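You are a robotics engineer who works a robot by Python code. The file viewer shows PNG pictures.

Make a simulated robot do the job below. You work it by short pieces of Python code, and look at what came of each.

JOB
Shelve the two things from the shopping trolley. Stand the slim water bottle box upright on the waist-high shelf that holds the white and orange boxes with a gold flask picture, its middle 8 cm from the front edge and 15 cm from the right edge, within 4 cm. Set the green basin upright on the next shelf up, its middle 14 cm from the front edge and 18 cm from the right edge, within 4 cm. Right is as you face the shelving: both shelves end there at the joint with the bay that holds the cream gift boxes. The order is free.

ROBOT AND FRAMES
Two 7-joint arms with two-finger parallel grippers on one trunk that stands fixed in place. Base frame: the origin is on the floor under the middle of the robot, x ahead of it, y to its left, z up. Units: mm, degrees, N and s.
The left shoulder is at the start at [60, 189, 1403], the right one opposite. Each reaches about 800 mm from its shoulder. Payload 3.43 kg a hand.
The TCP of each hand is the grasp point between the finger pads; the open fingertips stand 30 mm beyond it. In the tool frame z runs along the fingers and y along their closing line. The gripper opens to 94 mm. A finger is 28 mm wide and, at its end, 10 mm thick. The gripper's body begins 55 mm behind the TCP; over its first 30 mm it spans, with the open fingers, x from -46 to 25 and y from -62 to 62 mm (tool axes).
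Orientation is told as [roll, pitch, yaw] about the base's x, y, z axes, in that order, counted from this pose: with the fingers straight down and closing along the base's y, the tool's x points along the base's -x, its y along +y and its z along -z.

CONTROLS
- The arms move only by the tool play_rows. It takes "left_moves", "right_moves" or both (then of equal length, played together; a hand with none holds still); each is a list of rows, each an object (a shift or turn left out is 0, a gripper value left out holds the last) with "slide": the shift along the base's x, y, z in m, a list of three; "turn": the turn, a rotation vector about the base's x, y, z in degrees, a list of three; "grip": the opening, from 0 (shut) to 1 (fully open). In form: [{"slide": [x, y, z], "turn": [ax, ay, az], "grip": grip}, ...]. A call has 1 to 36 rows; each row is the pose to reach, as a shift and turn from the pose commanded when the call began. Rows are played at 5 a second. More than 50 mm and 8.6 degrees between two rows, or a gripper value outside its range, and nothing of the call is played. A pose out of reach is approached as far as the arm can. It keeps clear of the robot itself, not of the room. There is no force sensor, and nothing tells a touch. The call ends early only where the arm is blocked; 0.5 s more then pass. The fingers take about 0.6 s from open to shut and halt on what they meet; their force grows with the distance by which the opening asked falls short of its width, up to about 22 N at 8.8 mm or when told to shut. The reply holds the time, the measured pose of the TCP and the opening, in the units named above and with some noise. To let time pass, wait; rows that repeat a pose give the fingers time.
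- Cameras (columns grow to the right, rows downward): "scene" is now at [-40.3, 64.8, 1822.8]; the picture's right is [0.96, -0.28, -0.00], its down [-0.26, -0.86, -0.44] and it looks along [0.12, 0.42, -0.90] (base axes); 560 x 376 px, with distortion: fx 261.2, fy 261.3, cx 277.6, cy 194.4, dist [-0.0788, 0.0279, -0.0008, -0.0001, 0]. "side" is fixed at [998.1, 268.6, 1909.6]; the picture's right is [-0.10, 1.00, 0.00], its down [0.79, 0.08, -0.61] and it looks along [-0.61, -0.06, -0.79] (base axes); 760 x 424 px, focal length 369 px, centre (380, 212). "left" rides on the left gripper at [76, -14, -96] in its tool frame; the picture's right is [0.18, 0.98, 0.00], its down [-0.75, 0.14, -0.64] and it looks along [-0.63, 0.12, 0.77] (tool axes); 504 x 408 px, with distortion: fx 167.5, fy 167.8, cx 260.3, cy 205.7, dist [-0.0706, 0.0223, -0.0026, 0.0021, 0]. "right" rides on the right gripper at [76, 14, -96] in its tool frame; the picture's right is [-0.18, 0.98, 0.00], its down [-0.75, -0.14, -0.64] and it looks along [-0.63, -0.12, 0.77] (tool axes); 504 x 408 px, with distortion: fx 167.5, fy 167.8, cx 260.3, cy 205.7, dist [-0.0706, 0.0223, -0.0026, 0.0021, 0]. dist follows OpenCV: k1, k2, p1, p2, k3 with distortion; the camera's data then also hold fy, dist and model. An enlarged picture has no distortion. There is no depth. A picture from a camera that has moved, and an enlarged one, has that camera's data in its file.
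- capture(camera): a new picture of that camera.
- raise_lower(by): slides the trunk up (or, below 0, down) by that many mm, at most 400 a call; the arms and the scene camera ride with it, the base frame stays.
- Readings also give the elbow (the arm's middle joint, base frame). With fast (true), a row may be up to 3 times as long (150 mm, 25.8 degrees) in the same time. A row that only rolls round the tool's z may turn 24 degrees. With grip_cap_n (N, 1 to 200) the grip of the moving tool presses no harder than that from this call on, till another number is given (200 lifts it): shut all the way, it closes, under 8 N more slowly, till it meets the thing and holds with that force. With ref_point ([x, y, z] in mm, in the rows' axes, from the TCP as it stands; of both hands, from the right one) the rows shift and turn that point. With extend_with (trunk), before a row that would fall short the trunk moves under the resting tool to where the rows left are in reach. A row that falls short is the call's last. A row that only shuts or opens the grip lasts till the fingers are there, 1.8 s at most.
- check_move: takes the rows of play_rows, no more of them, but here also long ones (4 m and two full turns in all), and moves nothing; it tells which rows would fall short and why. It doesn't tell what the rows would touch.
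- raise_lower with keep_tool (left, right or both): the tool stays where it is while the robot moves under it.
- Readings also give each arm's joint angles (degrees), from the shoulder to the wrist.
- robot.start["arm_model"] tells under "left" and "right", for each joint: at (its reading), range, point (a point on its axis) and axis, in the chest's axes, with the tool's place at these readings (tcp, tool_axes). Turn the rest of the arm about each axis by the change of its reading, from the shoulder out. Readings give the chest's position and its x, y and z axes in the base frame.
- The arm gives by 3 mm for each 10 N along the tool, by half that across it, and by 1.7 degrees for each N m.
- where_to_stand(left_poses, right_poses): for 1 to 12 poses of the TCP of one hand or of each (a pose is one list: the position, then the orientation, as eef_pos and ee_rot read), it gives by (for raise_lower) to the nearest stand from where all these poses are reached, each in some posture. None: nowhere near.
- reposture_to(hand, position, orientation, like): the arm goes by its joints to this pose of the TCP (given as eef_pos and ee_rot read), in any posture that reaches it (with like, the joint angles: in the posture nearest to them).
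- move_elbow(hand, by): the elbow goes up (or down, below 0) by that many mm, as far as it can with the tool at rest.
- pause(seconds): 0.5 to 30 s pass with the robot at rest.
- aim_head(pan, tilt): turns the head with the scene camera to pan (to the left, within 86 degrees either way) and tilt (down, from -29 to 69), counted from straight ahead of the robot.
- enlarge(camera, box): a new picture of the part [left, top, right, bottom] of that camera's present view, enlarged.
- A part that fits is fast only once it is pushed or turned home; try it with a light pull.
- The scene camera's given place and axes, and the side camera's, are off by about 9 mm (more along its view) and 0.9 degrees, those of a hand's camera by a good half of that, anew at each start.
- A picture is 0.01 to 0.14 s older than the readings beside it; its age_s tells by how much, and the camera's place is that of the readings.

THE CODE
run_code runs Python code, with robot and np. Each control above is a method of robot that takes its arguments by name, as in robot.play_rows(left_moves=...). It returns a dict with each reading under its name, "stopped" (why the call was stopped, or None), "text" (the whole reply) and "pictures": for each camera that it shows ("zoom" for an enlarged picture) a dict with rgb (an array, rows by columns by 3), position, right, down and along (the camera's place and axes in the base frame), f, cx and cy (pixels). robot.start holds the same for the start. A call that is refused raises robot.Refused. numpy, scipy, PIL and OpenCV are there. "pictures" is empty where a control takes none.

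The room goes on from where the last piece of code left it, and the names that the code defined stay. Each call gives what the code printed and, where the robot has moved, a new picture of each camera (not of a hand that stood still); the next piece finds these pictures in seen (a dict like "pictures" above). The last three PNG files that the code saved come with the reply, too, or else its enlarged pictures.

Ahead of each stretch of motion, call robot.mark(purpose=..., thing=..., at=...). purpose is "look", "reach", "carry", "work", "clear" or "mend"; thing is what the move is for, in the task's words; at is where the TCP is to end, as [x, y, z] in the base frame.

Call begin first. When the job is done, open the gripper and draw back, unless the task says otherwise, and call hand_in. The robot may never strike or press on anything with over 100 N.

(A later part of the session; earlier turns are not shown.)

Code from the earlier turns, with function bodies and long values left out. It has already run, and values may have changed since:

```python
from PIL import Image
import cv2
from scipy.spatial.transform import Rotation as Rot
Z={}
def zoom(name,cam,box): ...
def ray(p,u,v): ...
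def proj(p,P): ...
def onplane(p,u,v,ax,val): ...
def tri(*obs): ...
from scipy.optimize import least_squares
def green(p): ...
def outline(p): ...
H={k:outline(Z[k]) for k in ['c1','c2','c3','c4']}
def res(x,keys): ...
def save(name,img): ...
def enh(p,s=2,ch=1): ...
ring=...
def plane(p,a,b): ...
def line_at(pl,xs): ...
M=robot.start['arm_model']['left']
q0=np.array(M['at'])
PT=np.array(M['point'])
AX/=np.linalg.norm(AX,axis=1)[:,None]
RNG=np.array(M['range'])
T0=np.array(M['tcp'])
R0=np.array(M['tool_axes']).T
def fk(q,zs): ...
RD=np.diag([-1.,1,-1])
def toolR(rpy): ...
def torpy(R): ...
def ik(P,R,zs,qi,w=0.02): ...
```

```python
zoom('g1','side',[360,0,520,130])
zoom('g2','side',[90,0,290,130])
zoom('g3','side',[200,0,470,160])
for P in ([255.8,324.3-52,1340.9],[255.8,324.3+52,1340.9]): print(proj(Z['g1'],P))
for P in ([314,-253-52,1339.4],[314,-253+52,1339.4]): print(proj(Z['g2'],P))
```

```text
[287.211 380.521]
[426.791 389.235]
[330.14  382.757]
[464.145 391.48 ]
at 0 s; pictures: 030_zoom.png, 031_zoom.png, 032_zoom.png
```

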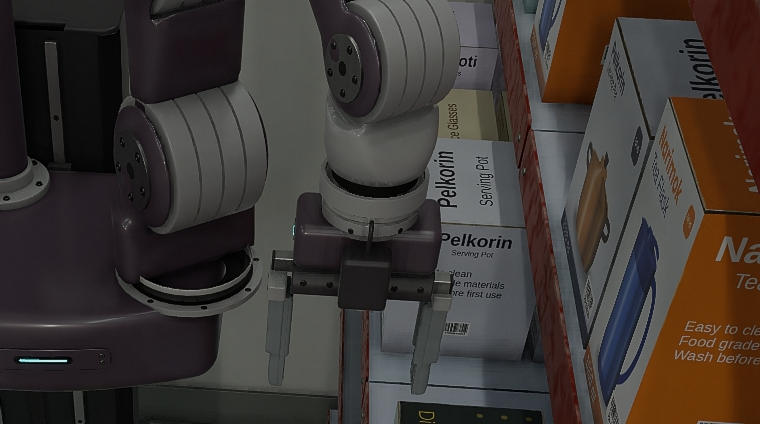

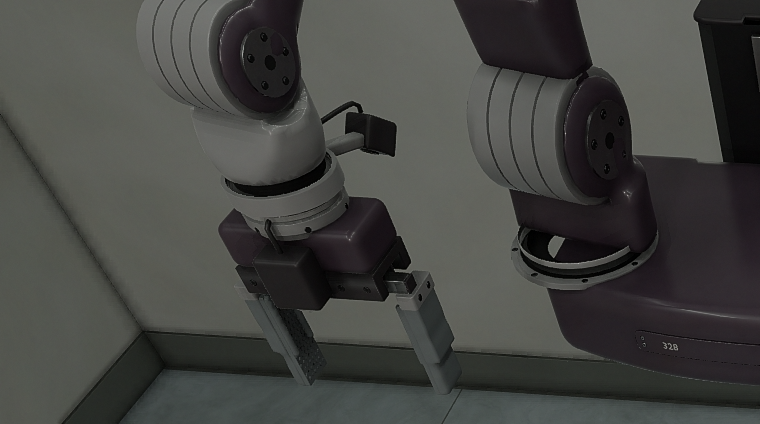

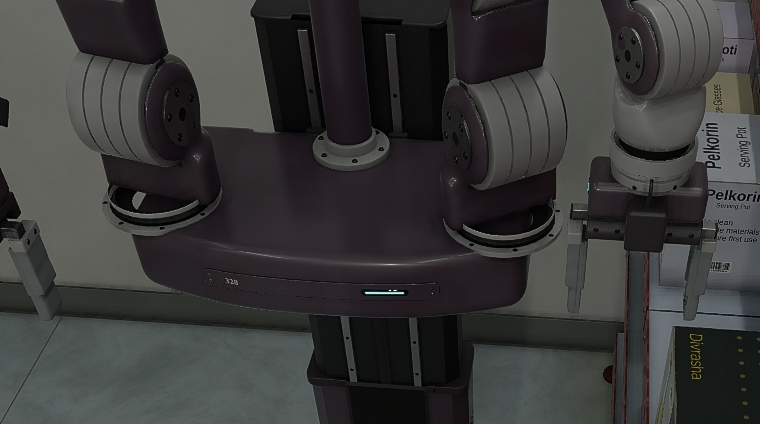

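```python
CAM={'side':'s1 s2 a1 a5 b1 b2 c1 d3 t1 g1 g2 g3'.split(),'scene':'s3 a4 a6 b3 c2 d1 t2'.split(),'left':'l1 l2 a2 c3 d2 t3'.split(),'right':'r1 a3 c4'.split()}
camof={z:c for c,l in CAM.items() for z in l}
F={'joint':[('a1',237,246),('a2',246,181),('a3',230,245),('a4',169,256)],
'rivet':[('a1',220,192),('a2',249,117),('a3',216,174),('a4',116,290)],
'cream':[('a1',349,54),('a4',362,50)],
'A':[('b2',256,94),('b3',338,231),('c4',246,369)],
'B':[('b2',418,108),('b3',270,107),('c4',316,358)],
'C':[('b2',394,279),('b3',380,76),('c3',231,393)],
'D':[('b2',226,261),('b3',453,198)],
'Bb':[('b2',437,247),('b3',85,198),('c3',268,244),('c4',232,280)],
'Ab':[('b3',137,304),('c3',212,235),('c4',182,288)],
'capL':[('b1',226,95),('c3',79,38),('c2',247,290),('c4',338,45)],
'capR':[('b1',554,150),('c3',329,117)],
'K1':[('s1',111,291),('l2',143,244),('d2',217,142),('d3',255,47)],'K2':[('s1',108,180),('l2',187,111)],'K3':[('s1',247,301),('l2',222,259),('d2',430,181),('d3',423,57)],
'Kb':[('d3',217,207),('d2',178,34)],
'N':[('s1',277,133),('l2',340,210)],
'Gb':[('d3',366,272),('d2',253,251)],'Gt':[('d3',421,151),('d2',334,164)],
}
KN=[('g1',276,384,[255.8,324.3-52,1340.9]),('g1',418,391,[255.8,324.3+52,1340.9]),('g2',310,380,[314,-305,1339.4]),('g2',448,390,[314,-201,1339.4])]
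def adj(p,c):
    R=Rot.from_rotvec(np.radians(c[3:])).as_matrix(); q=dict(p)
    q['position']=p['position']+c[:3]
    for k in('right','down','along'): q[k]=R@p[k]
    return q
names=list(F);cams=list(CAM)
def bres(x):
    C={c:x[6*i:6*i+6] for i,c in enumerate(cams)};P=x[24:].reshape(-1,3);r=[]
    for c in cams:
        s=1 if c in('side','scene') else .55
        r+=list(C[c][:3]/(5.5*s))+list(C[c][3:]/(.55*s))
    for n,p in zip(names,P):
        for z,u,v in F[n]:
            q=adj(Z[z],C[camof[z]]); r+=list((proj(q,p)-[u,v])/(q['f']*0.0015))
    for z,u,v,p in KN:
        q=adj(Z[z],C[camof[z]]); r+=list((proj(q,p)-[u,v])/(q['f']*0.004))
    return np.array(r)
x0=np.r_[np.zeros(24),np.ravel([tri(*[(Z[z],u,v) for z,u,v in F[n]])[0] for n in names])]
s=least_squares(bres,x0,loss='soft_l1');print(s.cost,len(s.fun))
CC={c:s.x[6*i:6*i+6] for i,c in enumerate(cams)}
for c in CC: print(c,CC[c])
PP=dict(zip(names,s.x[24:].reshape(-1,3)))
for n in PP: print(n,PP[n].round(1))
A_={z:adj(Z[z],CC[camof[z]]) for z in camof}
def res2(x,keys):
    return np.array([np.hypot(*(onplane(A_[k],u,v,2,x[2])[:2]-x[:2]))-x[3] for k in keys for u,v in H[k]])
s=least_squares(res2,[500,160,600,110],args=(['c1','c2','c3','c4'],),loss='soft_l1');print('basin',s.x,np.median(abs(s.fun)))
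jx=PP['joint'][0]
print('upper joint',onplane(A_['a5'],210,230,0,jx),onplane(A_['a5'],690,268,0,jx),'rail bottom',onplane(A_['a5'],160,268,0,jx-6))
print('top joint', onplane(A_['s1'],582,105,0,jx),onplane(A_['s1'],528,175,0,jx))
print('lower rail', onplane(A_['d3'],209,0,2,PP['joint'][2]),onplane(A_['d3'],209,420,2,PP['joint'][2]),onplane(A_['d3'],199,420,2,PP['joint'][2]))
print('-y rail',line_at([plane(A_['t1'],(367,52),(143,424)),plane(A_['t2'],(210,337),(560,323)),plane(A_['t3'],(146,90),(126,300))],[350,500,700,900]))
print('+y rail',line_at([plane(A_['t1'],(583,90),(585,424)),plane(A_['t2'],(140,175),(540,22)),plane(A_['r1'],(373,82),(287,300))],[350,500,700,900]))
```

```text
46.982182013983085 136
side [-2.124 -0.463 -2.794  0.345 -0.037 -0.456]
scene [ -1.071   3.095 -11.194   0.178  -0.112   0.279]
left [-4.47  -1.381  8.651 -0.327  0.162  0.014]
right [ 0.377 -0.576  4.291  0.484 -0.033 -0.013]
joint [597.5 402.7 849. ]
rivet [560.3 397.7 822.5]
cream [ 615.8  412.8 1108. ]
A [655.4  90.6 761.1]
B [656.  170.8 760.9]
C [736.  171.3 761.4]
D [735.1  88.8 761.5]
Bb [655.5 172.1 498.1]
Ab [646.8  93.5 515.9]
capL [330.7  71.9 867.6]
capR [351.9 267.6 868.5]
K1 [ 315.3  410.3 1092.6]
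K2 [ 152.4  413.  1090.1]
K3 [ 314.9  544.6 1093.3]
Kb [317.2 410.9 853.4]
N [ 201.6  555.  1216.1]
Gb [447.2 502.2 973.4]
Gt [ 347.7  523.3 1005.7]
basin [496.575 150.49  567.408 110.756] 0.6503001847487369
upper joint [ 597.536  543.587 1210.265] [ 597.536  717.632 1211.676] rail bottom [ 591.536  538.666 1166.888]
top joint [ 597.536  543.31  1589.224] [ 597.536  539.793 1543.925]
lower rail [ 51.202 404.689 849.039] [530.138 403.424 849.039] [530.94  394.905 849.039]
-y rail [[ 350.   -2.  861.]
 [ 500.  -40.  875.]
 [ 700.  -91.  893.]
 [ 900. -142.  910.]]
+y rail [[350. 316. 877.]
 [500. 323. 883.]
 [700. 334. 892.]
 [900. 344. 901.]]
at 0 s; pictures: none, as the robot has not moved
```

```python
for k in('Gb','Gt','Ab'): F.pop(k)
names=list(F)
x0=np.r_[np.zeros(24),np.ravel([tri(*[(Z[z],u,v) for z,u,v in F[n]])[0] for n in names])]
s=least_squares(bres,x0,loss='soft_l1');print(s.cost,len(s.fun))
CC={c:s.x[6*i:6*i+6] for i,c in enumerate(cams)}
for c in CC: print(c,CC[c])
PP=dict(zip(names,s.x[24:].reshape(-1,3)))
for n in PP: print(n,PP[n].round(1))
A_={z:adj(Z[z],CC[camof[z]]) for z in camof}
s=least_squares(res2,[500,160,600,110],args=(['c1','c2','c3','c4'],),loss='soft_l1');print('basin',s.x,np.median(abs(s.fun)))
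jx=PP['joint'][0]
print('upper joint',onplane(A_['a5'],210,230,0,jx),onplane(A_['a5'],690,268,0,jx))
print('gold box bottom',onplane(A_['d3'],366,272,2,850),onplane(A_['d3'],378,400,2,850),onplane(A_['d2'],253,251,2,850))
r=robot.check_move(left_moves=[{'slide':[0.35,-0.194,-0.25],'turn':[0,-35,0],'grip':1}])
print(r['text'])
print(robot.where_to_stand(left_poses=[[695,130,732,0,-35,0],[447,480,1090,0,-35,90]])['text'])
```

```text
14.75870863641919 122
side [-2.467 -0.478 -2.113  0.365 -0.076 -0.444]
scene [-0.345  4.542 -8.84   0.101  0.006  0.247]
left [-4.595 -1.611  7.752 -0.298  0.158  0.015]
right [ 0.22  -0.712  3.519  0.49  -0.043  0.   ]
joint [597.5 402.9 848.2]
rivet [560.2 397.9 821.6]
cream [ 615.7  413.1 1108. ]
A [655.4  90.6 760.2]
B [656.  170.9 759.9]
C [736.1 171.4 760.2]
D [735.2  88.6 760.2]
Bb [655.6 172.3 496.6]
capL [330.6  72.  866.7]
capR [351.7 267.7 867.9]
K1 [ 315.   410.3 1092.2]
K2 [ 152.3  412.7 1089.9]
K3 [ 314.7  544.5 1092.8]
Kb [317.1 411.  852.8]
N [ 201.5  554.8 1215.5]
basin [496.514 150.672 565.935 110.868] 0.6396274124757824
upper joint [ 597.455  543.857 1210.481] [ 597.455  717.933 1212.017]
gold box bottom [372.9   548.333 850.   ] [498.765 549.128 850.   ] [513.644 548.786 850.   ]
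every row is in reach
by: -400.0
at 0 s; pictures: scene, side
```

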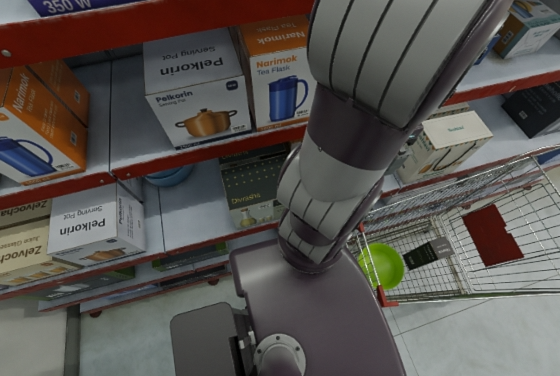

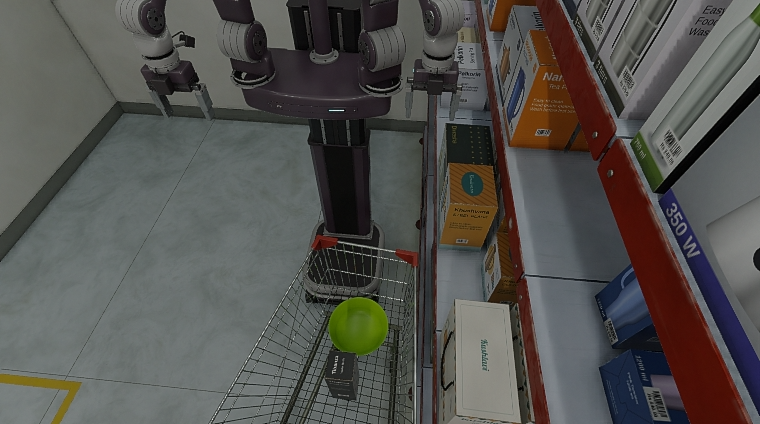

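```python
from scipy.interpolate import CubicSpline, PchipInterpolator
cmdP=np.array([255.6,324.3,1371.0]);cmdR=toolR([0,0,0])
def path(wps,step=42,rstep=7.0,grip=None,P0=None,R0_=None,ease=True):
    # wps: list of (pos,R); smooth curve through them from the commanded pose
    P0=cmdP if P0 is None else P0; Rs=cmdR if R0_ is None else R0_
    Ps=np.array([P0]+[np.array(w[0],float) for w in wps]);Rv=np.array([np.zeros(3)]+[Rot.from_matrix(w[1]@Rs.T).as_rotvec(degrees=True) for w in wps])
    d=np.maximum(np.linalg.norm(np.diff(Ps,axis=0),axis=1)/step,np.linalg.norm(np.diff(Rv,axis=0),axis=1)/rstep);t=np.r_[0,np.cumsum(np.maximum(d,1e-3))]
    f=PchipInterpolator(t,np.c_[Ps,Rv]);tt=np.linspace(0,t[-1],600);X=f(tt)
    ds=np.maximum(np.linalg.norm(np.diff(X[:,:3],axis=0),axis=1)/step,np.linalg.norm(np.diff(X[:,3:],axis=0),axis=1)/rstep);S=np.r_[0,np.cumsum(ds)]
    n=int(np.ceil(S[-1]+(1.6 if ease else 0)));n=max(n,2)
    while True:
        w=np.ones(n)
        if ease and n>=4: w[0]=.55;w[-1]=.3;w[-2]=.65
        w=w/w.sum()*S[-1]
        if w.max()<=1.0: break
        n+=1
    Y=f(np.interp(np.cumsum(w),S,tt));Y[-1]=np.r_[Ps[-1],Rv[-1]]
    rows=[]
    for i,y in enumerate(Y):
        r={'slide':[round(float(a),5) for a in (y[:3]-P0)/1000],'turn':[round(float(a),3) for a in y[3:]]}
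        if grip is not None: r['grip']=float(grip((i+1)/n)) if callable(grip) else float(grip)
        rows.append(r)
    return rows
def poses(rows,P0=None,Rs=None):
    P0=cmdP if P0 is None else P0; Rs=cmdR if Rs is None else Rs
    return [(P0+np.array(r['slide'])*1000,Rot.from_rotvec(r['turn'],degrees=True).as_matrix()@Rs) for r in rows]
last=robot.start
def show(r):
    global last; last=r
    print('stopped',r['stopped'],'| t',r['time_s'],'| tcp',r['left_eef_pos'],r['left_ee_rot'],'gap',r['left_finger_gap'],'| q',r['left_joint angles'],'| elbow',r['left_elbow'],'chest z',r['chest position'][2],'| cmd',cmdP.round(1),torpy(cmdR).round(1))
def play(rows,**k):
    global cmdP,cmdR
    r=robot.play_rows(left_moves=rows,**k)
    cmdP,cmdR=poses(rows)[-1]
    show(r)
    if r['stopped'] or np.linalg.norm(np.array(r['left_eef_pos'])-cmdP)>6: print(r['text'])
    return r
def lift(by):
    global cmdP
    r=robot.raise_lower(by=by); cmdP=cmdP+[0,0,by]; show(r); return r
Rb=toolR([0,-35,0])
rows=path([([625,130,1200],Rb)])
print(len(rows),robot.check_move(left_moves=rows)['text'])
robot.mark(purpose='reach',thing='water bottle box',at=[695,130,732])
r=play(rows)
if not r['stopped']: r=lift(-365)
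```

```text
13 every row is in reach
stopped None | t 3.8 | tcp [625.9, 130.3, 1200.3] [0.1, -35.0, 0.1] gap 94.1 | q [-7.4, 33.0, 38.9, 67.8, -38.0, 7.0, 43.9] | elbow [306.0, 157.6, 1554.4] chest z 1401.7 | cmd [ 625.  130. 1200.] [  0. -35.   0.]
stopped None | t 8.8 | tcp [624.7, 131.1, 835.8] [0.1, -35.0, 0.1] gap 94.1 | q [-7.4, 33.6, 37.8, 68.7, -40.5, 6.6, 46.4] | elbow [308.7, 156.6, 1190.1] chest z 1039.6 | cmd [625. 130. 835.] [  0. -35.   0.]
at 9 s; pictures: scene, right, left, side
```

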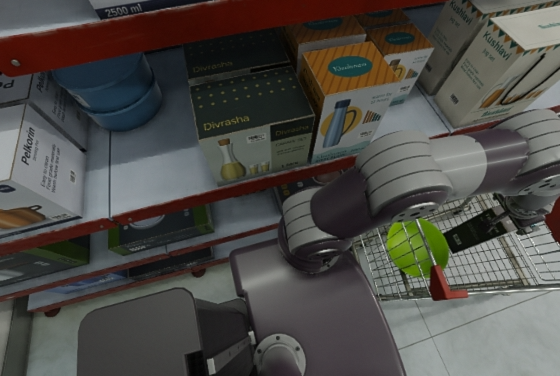

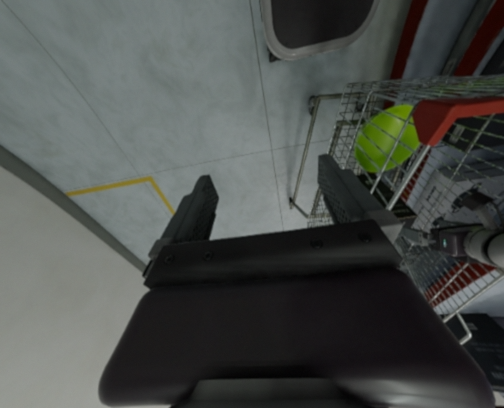

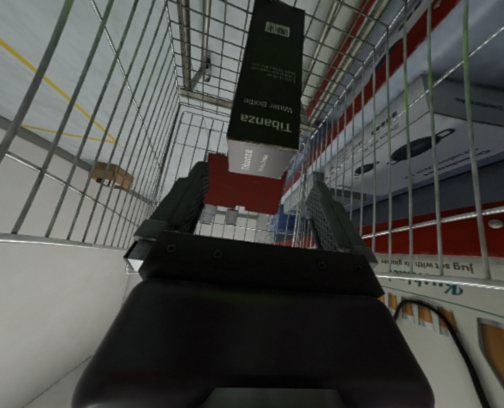

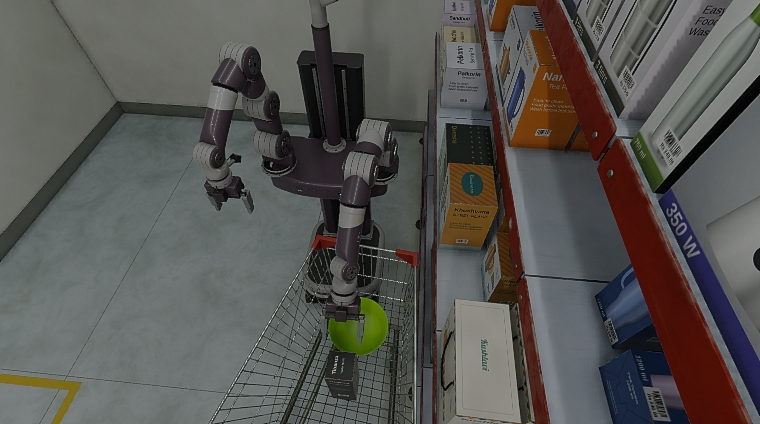

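```python
zoom('h1','left',[170,90,350,235])
zoom('h2','side',[300,290,400,405])
zoom('h3','scene',[280,10,500,180])
for k in 'ABCD': print(k,proj(Z['h1'],PP[k]),proj(Z['h2'],PP[k]))
P=np.array(last['left_eef_pos']);R=toolR(last['left_ee_rot'])
for y in(-47,47):
    for x in (-8,8): print('tip',x,y,proj(Z['h1'],P+R@[x,y,30]),proj(adj(Z['h2'],CC['side']),P+R@[x,y,30]))
```

```text
A [153.237 135.535] [317.996 222.139]
B [359.697 175.029] [413.888 232.871]
C [307.222 256.021] [400.958 336.136]
D [159.002 231.13 ] [297.806 323.965]
tip -8 -47 [103.604 264.511] [292.268 191.02 ]
tip 8 -47 [102.048 219.691] [296.401 178.581]
tip -8 47 [381.412 307.002] [409.267 201.764]
tip 8 47 [399.259 268.494] [411.788 189.121]
at 9 s; pictures: 040_zoom.png, 041_zoom.png, 042_zoom.png
```

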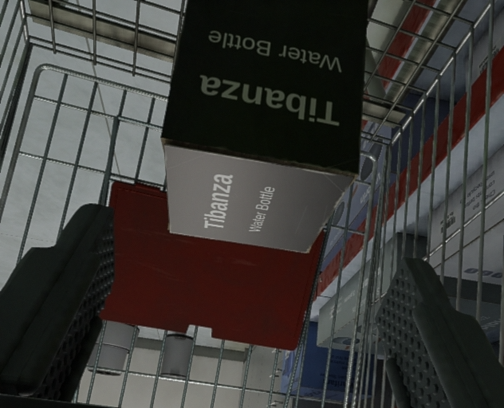

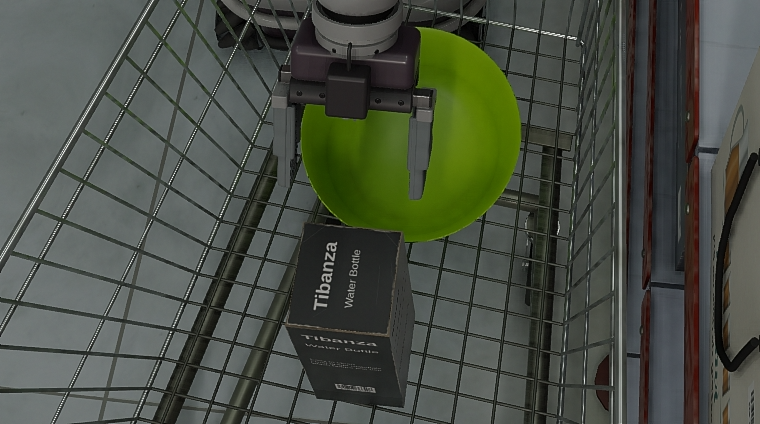

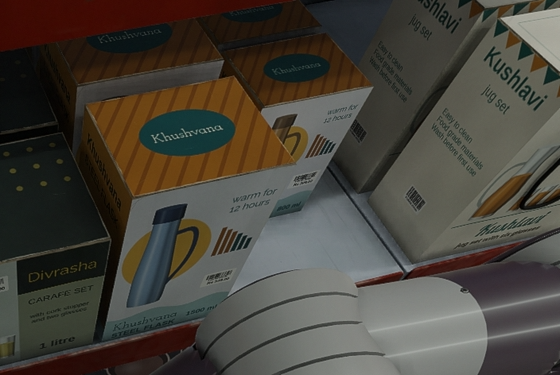

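```python
rows=path([([695,130.5,733],Rb)],step=32)
print(len(rows),robot.check_move(left_moves=rows)['text'])
rows.append(dict(rows[-1],grip=0.0))
r=play(rows)
zoom('h4','side',[300,310,400,410])
```

```text
6 every row is in reach
stopped None | t 11.2 | tcp [694.5, 130.0, 732.8] [0.2, -34.9, -0.1] gap 87.0 | q [-6.4, 69.8, 13.4, 54.3, -26.4, 8.5, 31.4] | elbow [370.7, 156.1, 1076.4] chest z 1039.5 | cmd [695.  130.5 733. ] [  0. -35.   0.]
at 11 s; pictures: scene, left, side, 045_zoom.png
```

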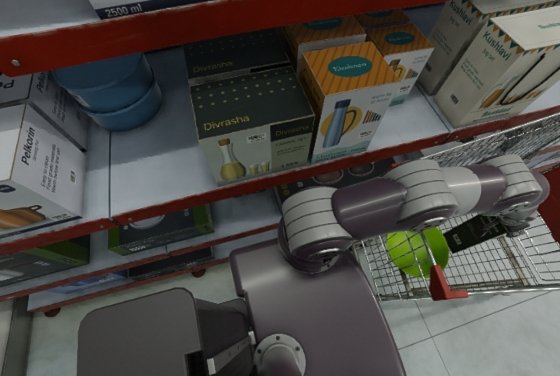

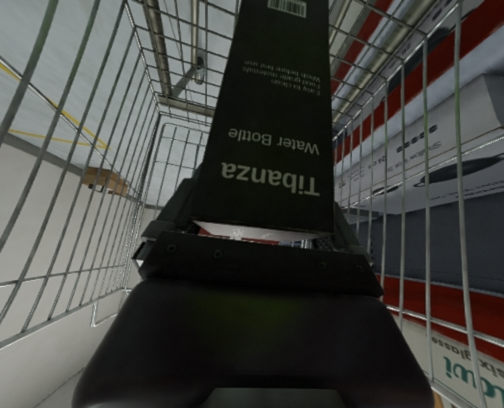

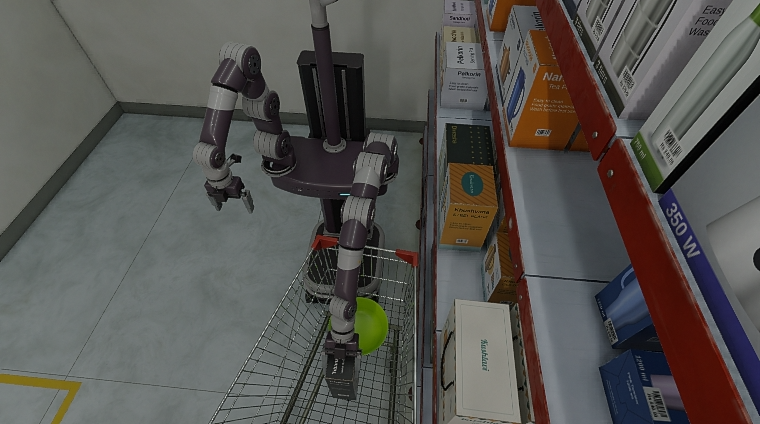

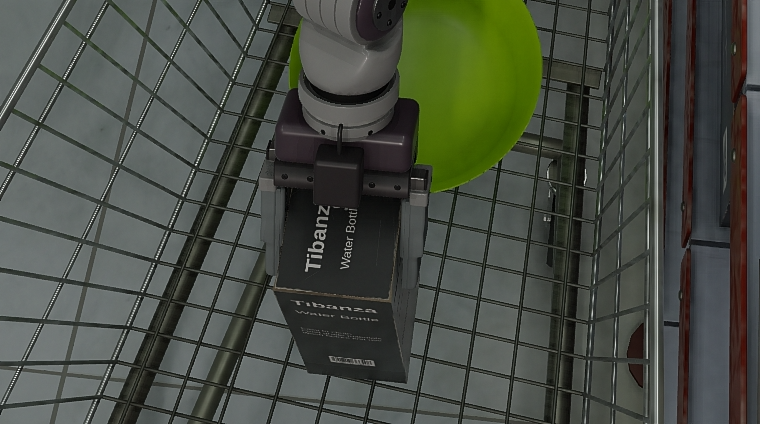

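```python
r=robot.capture(camera='left');print(r['text'])
zoom('h5','left',[120,120,400,300])
```

```text
taken
at 11 s; pictures: 048_zoom.png
```

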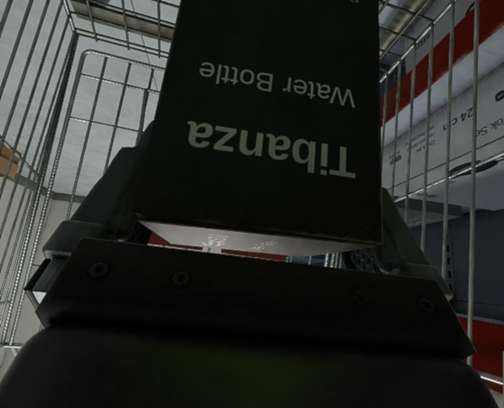

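```python
print(r.keys())
r=robot.pause(seconds=0.5);show(r)
```

```text
dict_keys(['stopped', 'text', 'taken', 'pictures'])
stopped None | t 11.7 | tcp [694.5, 130.1, 732.8] [0.2, -34.9, -0.1] gap 87.0 | q [-6.4, 69.8, 13.5, 54.3, -26.5, 8.5, 31.4] | elbow [370.7, 156.1, 1076.4] chest z 1039.5 | cmd [695.  130.5 733. ] [  0. -35.   0.]
at 12 s; pictures: scene, side
```

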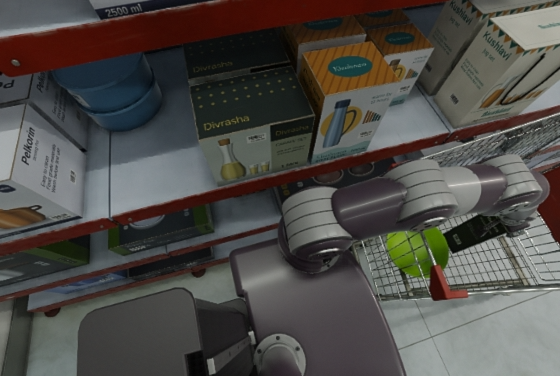

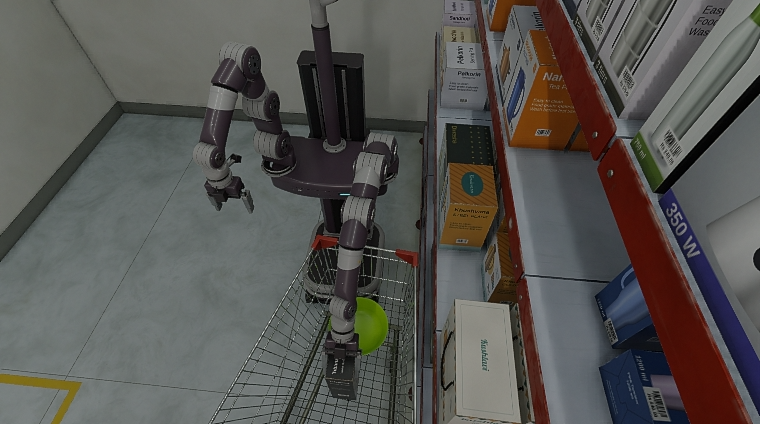

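```python
a,_=tri((Z['h1'],162,139),(Z['h5'],138,219));b,_2=tri((Z['h1'],360,175),(Z['h5'],383,244));print(a,_,b,_2,np.linalg.norm(a-b))
hs=adj(Z['h4'],CC['side'])
print('top corners now',onplane(hs,274,288,2,760),onplane(hs,391,302,2,760))
zoom('h6','side',[322,335,368,385])
zoom('h7','right',[400,150,504,290])
zoom('h8','scene',[440,160,560,260])
```

```text
[664.8  92.9 754.3] [0.5, 0.5] [668.1 174.8 751.6] [0.6, 0.6] 82.01091390784522
top corners now [734.566  90.146 760.   ] [736.01  171.506 760.   ]
at 12 s; pictures: 051_zoom.png, 052_zoom.png, 053_zoom.png
```

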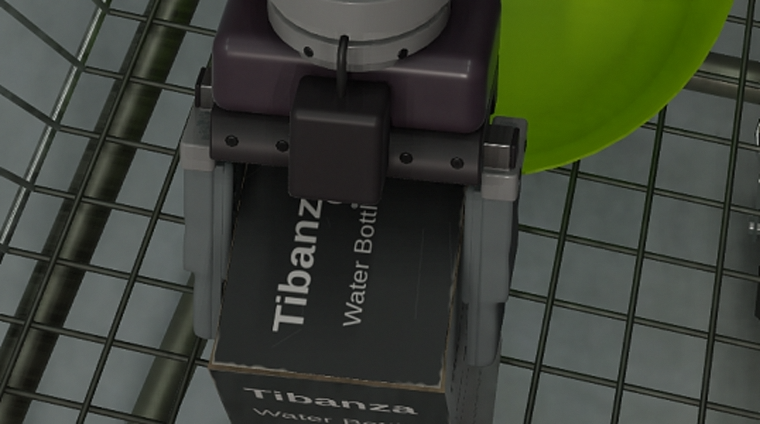

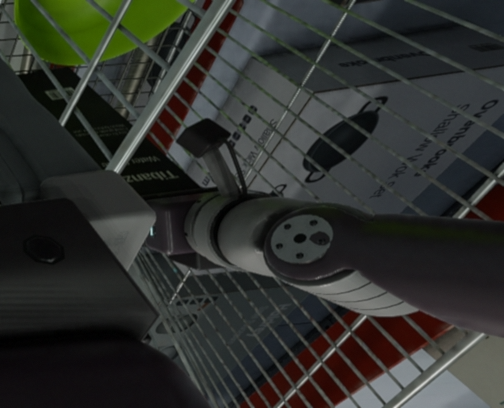

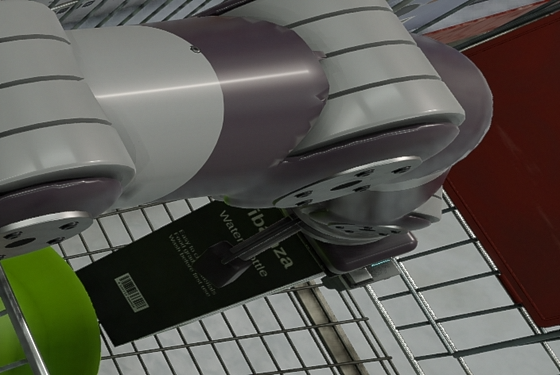

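```python
robot.mark(purpose='carry',thing='water bottle box',at=[447,478,1086])
r=lift(170)
def sim(rows,q=None,zs=None,P0=None,Rs=None,verbose=True):
    q=np.array(last['left_joint angles']) if q is None else q; zs=last['chest position'][2] if zs is None else zs; out=[]
    for P,R in poses(rows,P0,Rs):
        q,e=ik(P,R,zs,q); out.append(q)
        if verbose: print(P.round(0),torpy(R).round(0),'q',q.round(0),'err',round(e,1),'elbow',fk(q,zs)[2][3].round(0),'wrist',fk(q,zs)[2][5].round(0))
    return out
Y=lambda yaw:toolR([0,-35,yaw])
rowsC=path([([645,140,1070],Y(10)),([530,205,1170],Y(48)),([450,330,1168],Y(84)),([447,435,1128],Y(90)),([447,478,1103],Y(90))])
print(len(rowsC),robot.check_move(left_moves=rowsC)['text']);_=sim(rowsC)
zoom('h9','left',[120,120,400,300])
```

```text
stopped None | t 14.4 | tcp [694.9, 131.4, 901.1] [0.1, -34.8, -0.1] gap 87.0 | q [-6.4, 69.9, 12.4, 55.6, -27.0, 8.3, 31.9] | elbow [368.1, 153.2, 1247.2] chest z 1207.6 | cmd [695.  130.5 903. ] [  0. -35.   0.]
21 every row is in reach
[691. 131. 925.] [  0. -35.   0.] q [ -6.  66.  12.  58. -26.   9.  32.] err 0.0 elbow [ 366.  153. 1268.] wrist [ 574.  130. 1093.]
[683. 132. 965.] [  0. -35.   2.] q [ -7.  58.  15.  63. -28.  10.  35.] err 0.0 elbow [ 355.  153. 1304.] wrist [ 565.  128. 1133.]
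[ 672.  134. 1004.] [ -0. -35.   4.] q [ -7.  51.  17.  68. -30.  12.  39.] err 0.0 elbow [ 340.  153. 1338.] wrist [ 555.  126. 1172.]
[ 659.  137. 1042.] [ -0. -35.   7.] q [ -8.  43.  18.  71. -33.  15.  44.] err 0.0 elbow [ 322.  152. 1369.] wrist [ 542.  123. 1210.]
[ 640.  141. 1077.] [  0. -35.  11.] q [ -9.  36.  20.  75. -36.  19.  51.] err 0.0 elbow [ 301.  152. 1397.] wrist [ 525.  118. 1245.]
[ 618.  150. 1108.] [  0. -35.  18.] q [ -9.  29.  22.  79. -40.  24.  60.] err 0.0 elbow [ 278.  152. 1421.] wrist [ 506.  114. 1276.]
[ 596.  160. 1131.] [ -0. -35.  24.] q [-10.  23.  23.  81. -42.  29.  68.] err 0.0 elbow [ 258.  153. 1438.] wrist [ 489.  112. 1299.]
[ 576.  172. 1148.] [ -0. -35.  31.] q [-11.  19.  24.  84. -44.  34.  74.] err 0.0 elbow [ 242.  154. 1450.] wrist [ 476.  111. 1316.]
[ 557.  184. 1161.] [  0. -35.  38.] q [-11.  16.  25.  85. -44.  38.  80.] err 0.0 elbow [ 229.  156. 1459.] wrist [ 464.  112. 1329.]
[ 539.  197. 1169.] [  0. -35.  45.] q [-11.  13.  25.  87. -45.  42.  86.] err 0.0 elbow [ 219.  159. 1466.] wrist [ 455.  115. 1337.]
[ 522.  213. 1170.] [  0. -35.  51.] q [-10.  11.  26.  89. -45.  45.  91.] err 0.0 elbow [ 212.  162. 1469.] wrist [ 448.  121. 1338.]
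[ 505.  229. 1170.] [ -0. -35.  58.] q [ -9.  10.  27.  90. -45.  48.  96.] err 0.0 elbow [ 207.  165. 1471.] wrist [ 442.  129. 1338.]
[ 488.  247. 1170.] [  0. -35.  65.] q [ -7.   9.  27.  91. -45.  51. 101.] err 0.0 elbow [ 203.  170. 1473.] wrist [ 438.  141. 1338.]
[ 473.  268. 1169.] [  0. -35.  72.] q [ -5.   8.  28.  92. -45.  53. 104.] err 0.0 elbow [ 201.  176. 1475.] wrist [ 435.  157. 1337.]
[ 458.  295. 1169.] [ -0. -35.  78.] q [ -1.   8.  26.  94. -44.  54. 107.] err 0.0 elbow [ 201.  185. 1477.] wrist [ 435.  180. 1337.]
[ 450.  333. 1168.] [  0. -35.  84.] q [  4.  11.  22.  95. -44.  54. 108.] err 0.0 elbow [ 206.  199. 1477.] wrist [ 438.  216. 1336.]
[ 448.  372. 1157.] [  0. -35.  88.] q [ 10.  13.  23.  93. -45.  52. 107.] err 0.0 elbow [ 216.  215. 1470.] wrist [ 443.  254. 1325.]
[ 447.  409. 1141.] [  0. -35.  89.] q [ 15.  16.  23.  91. -47.  49. 106.] err 0.0 elbow [ 227.  233. 1460.] wrist [ 446.  291. 1309.]
[ 447.  445. 1123.] [  0. -35.  90.] q [ 20.  20.  24.  89. -49.  46. 105.] err 0.0 elbow [ 237.  252. 1448.] wrist [ 447.  327. 1291.]
[ 447.  468. 1110.] [  0. -35.  90.] q [ 23.  23.  24.  87. -50.  44. 104.] err 0.0 elbow [ 244.  265. 1439.] wrist [ 447.  350. 1277.]
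[ 447.  478. 1103.] [  0. -35.  90.] q [ 24.  24.  24.  86. -51.  43. 104.] err 0.0 elbow [ 247.  272. 1434.] wrist [ 447.  360. 1271.]
at 14 s; pictures: scene, right, left, side, 056_zoom.png
```

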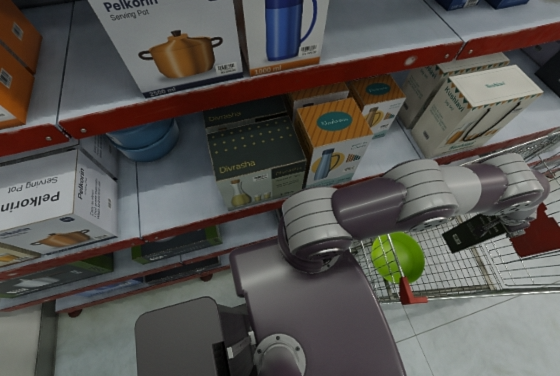

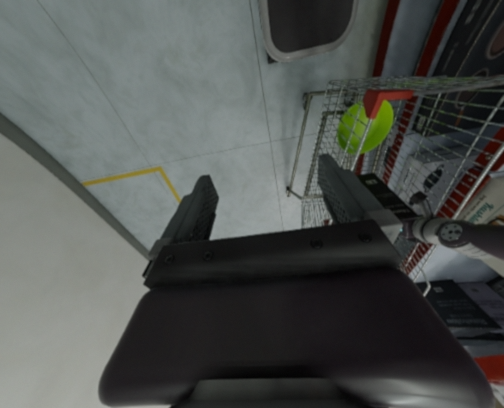

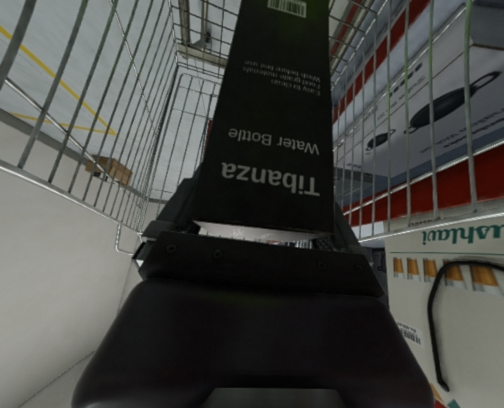

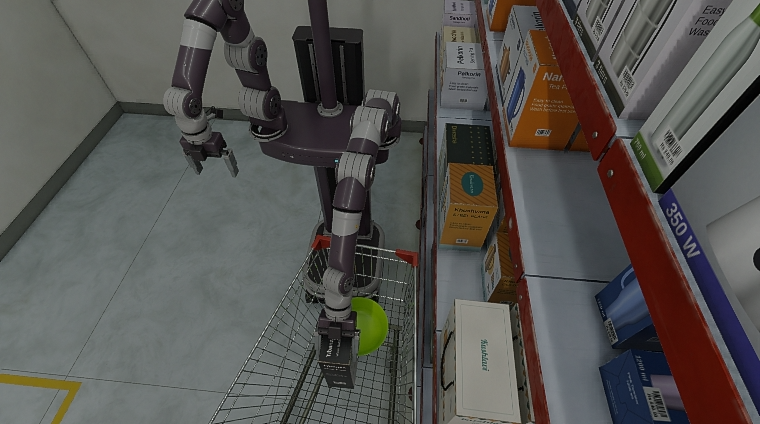

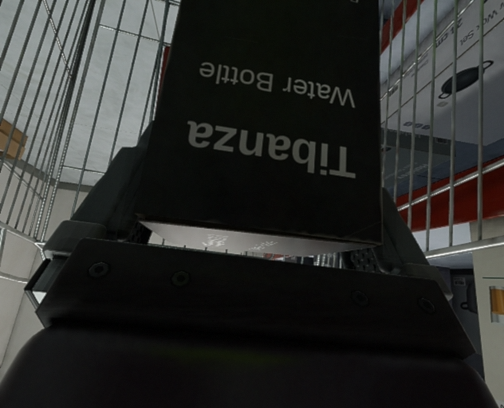

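```python
cmdP=np.array([695,131.,901.5])
rowsC=path([([650,142,1065],Y(8)),([550,215,1165],Y(38)),([468,330,1165],Y(70)),([448,430,1130],Y(87)),([447,478,1102],Y(90))])
print(len(rowsC),robot.check_move(left_moves=rowsC)['text']);qs=sim(rowsC,verbose=False);print(np.max(qs,0),np.min(qs,0))
r=play(rowsC)
zoom('i1','side',[400,170,560,330])
zoom('i2','scene',[310,40,500,200])
```

```text
19 every row is in reach
[ 23.951  67.08   28.187  95.272 -25.124  46.383 103.153] [ -7.928   6.947  11.692  58.438 -50.289   8.821  30.22 ]
stopped None | t 19.1 | tcp [445.4, 478.5, 1103.7] [-0.2, -34.8, 90.0] gap 87.0 | q [24.1, 18.6, 33.0, 80.7, -49.2, 43.2, 101.4] | elbow [236.3, 268.0, 1429.5] chest z 1206.2 | cmd [ 447.  478. 1102.] [  0. -35.  90.]
at 19 s; pictures: scene, left, side, 060_zoom.png, 061_zoom.png
```

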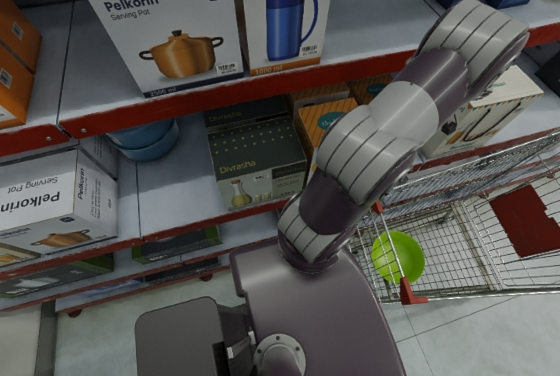

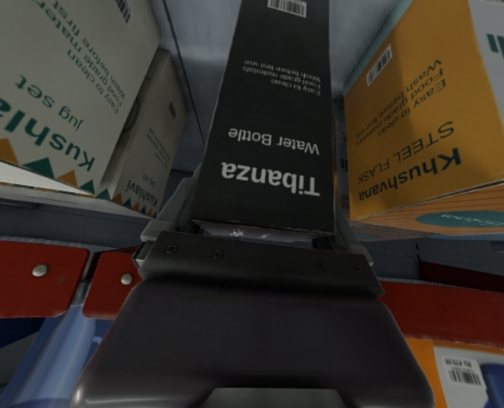

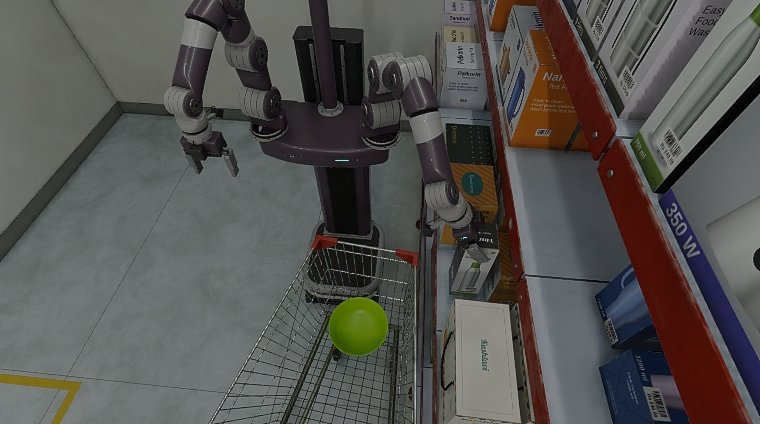

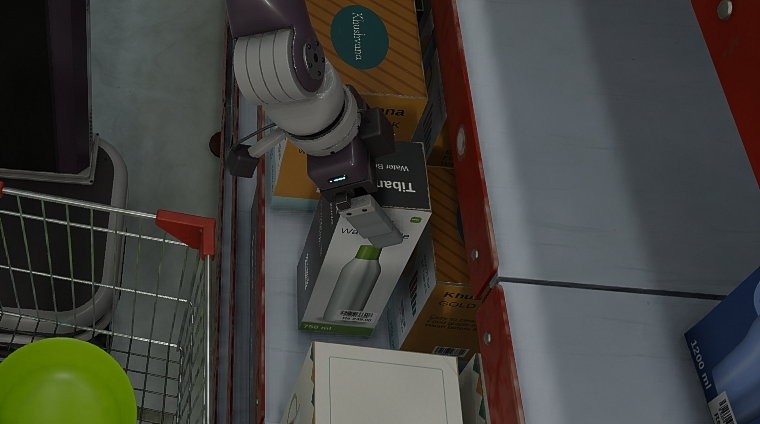

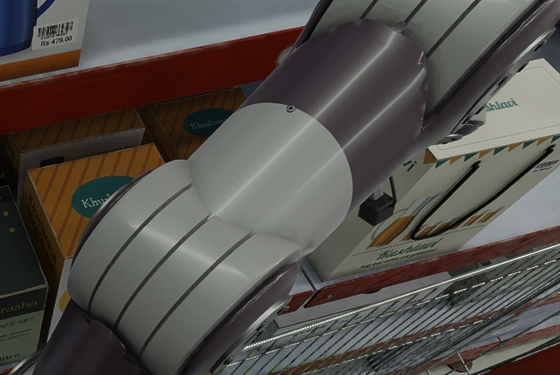

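```python
zoom('i3','side',[440,215,520,305])
zoom('i4','left',[0,190,200,350])
zoom('i5','left',[130,0,400,150])
p=adj(Z['i1'],CC['side'])
for uv in[(297,331),(370,337),(431,210)]: print(onplane(p,*uv,0,486.5))
print(onplane(p,424,142,0,405))
```

```text
[486.5   439.326 860.149]
[486.5   522.813 861.06 ]
[ 486.5    521.253 1135.342]
[ 405.     523.981 1131.531]
at 19 s; pictures: 063_zoom.png, 064_zoom.png, 065_zoom.png
```

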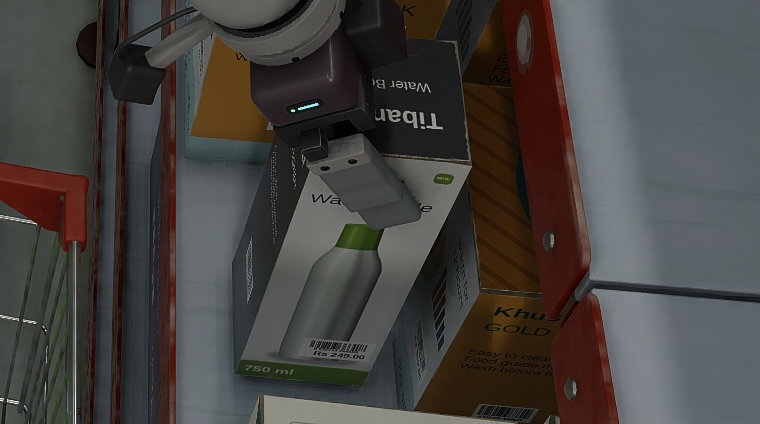

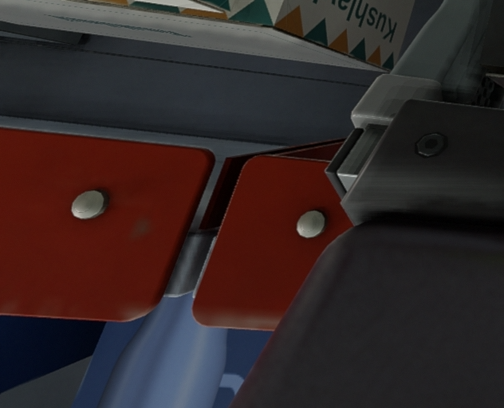

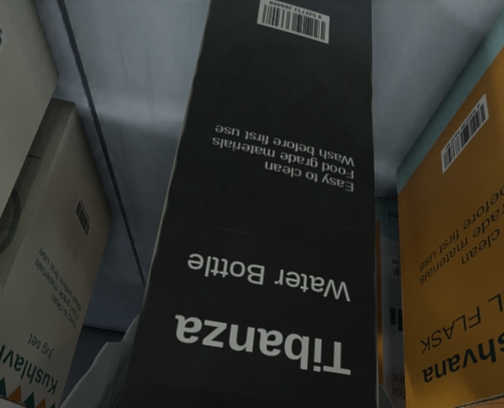

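```python
rows=[{'slide':[0.001*f,0,-0.0195*f],'turn':[-0.2*f,0,0]} for f in (0.45,0.75,0.92,1.0)]
r=play(rows)
zoom('i6','side',[440,215,520,305])
zoom('i7','left',[130,0,400,150])
```

```text
stopped None | t 20.2 | tcp [448.1, 476.7, 1091.6] [0.3, -35.1, 89.6] gap 87.0 | q [23.7, 20.4, 33.9, 79.4, -50.6, 42.9, 103.2] | elbow [247.5, 268.7, 1417.3] chest z 1206.8 | cmd [ 448.   478.  1082.5] [ -0.  -34.8  90. ]
time_s: 20.2
left_eef_pos: [448.1, 476.7, 1091.6]
left_ee_rot: [0.3, -35.1, 89.6]
left_finger_gap: 87.0
left_joint angles: [23.7, 20.4, 33.9, 79.4, -50.6, 42.9, 103.2]
left_elbow: [247.5, 268.7, 1417.3]
right_eef_pos: [314.0, -253.5, 1175.4]
right_ee_rot: [0.0, 0.0, 0.0]
right_finger_gap: 94.0
right_joint angles: [14.3, -0.4, -0.3, 130.3, 0.0, 50.4, -14.2]
right_elbow: [92.4, -198.5, 1526.3]
left joints allow a turn about the tool's z of: [280.0, -70.0]
trunk travel left (down, up): [-780.0, 210.0]
chest position: [1.1, 0.2, 1206.8]
chest axes: [[1.0, 0.0, -0.0004], [0.0, 1.0, 0.0002], [0.0004, -0.0002, 1.0]]
head pan, tilt: [73.5, 64.2]
at 20 s; pictures: scene, left, side, 067_zoom.png, 068_zoom.png
```

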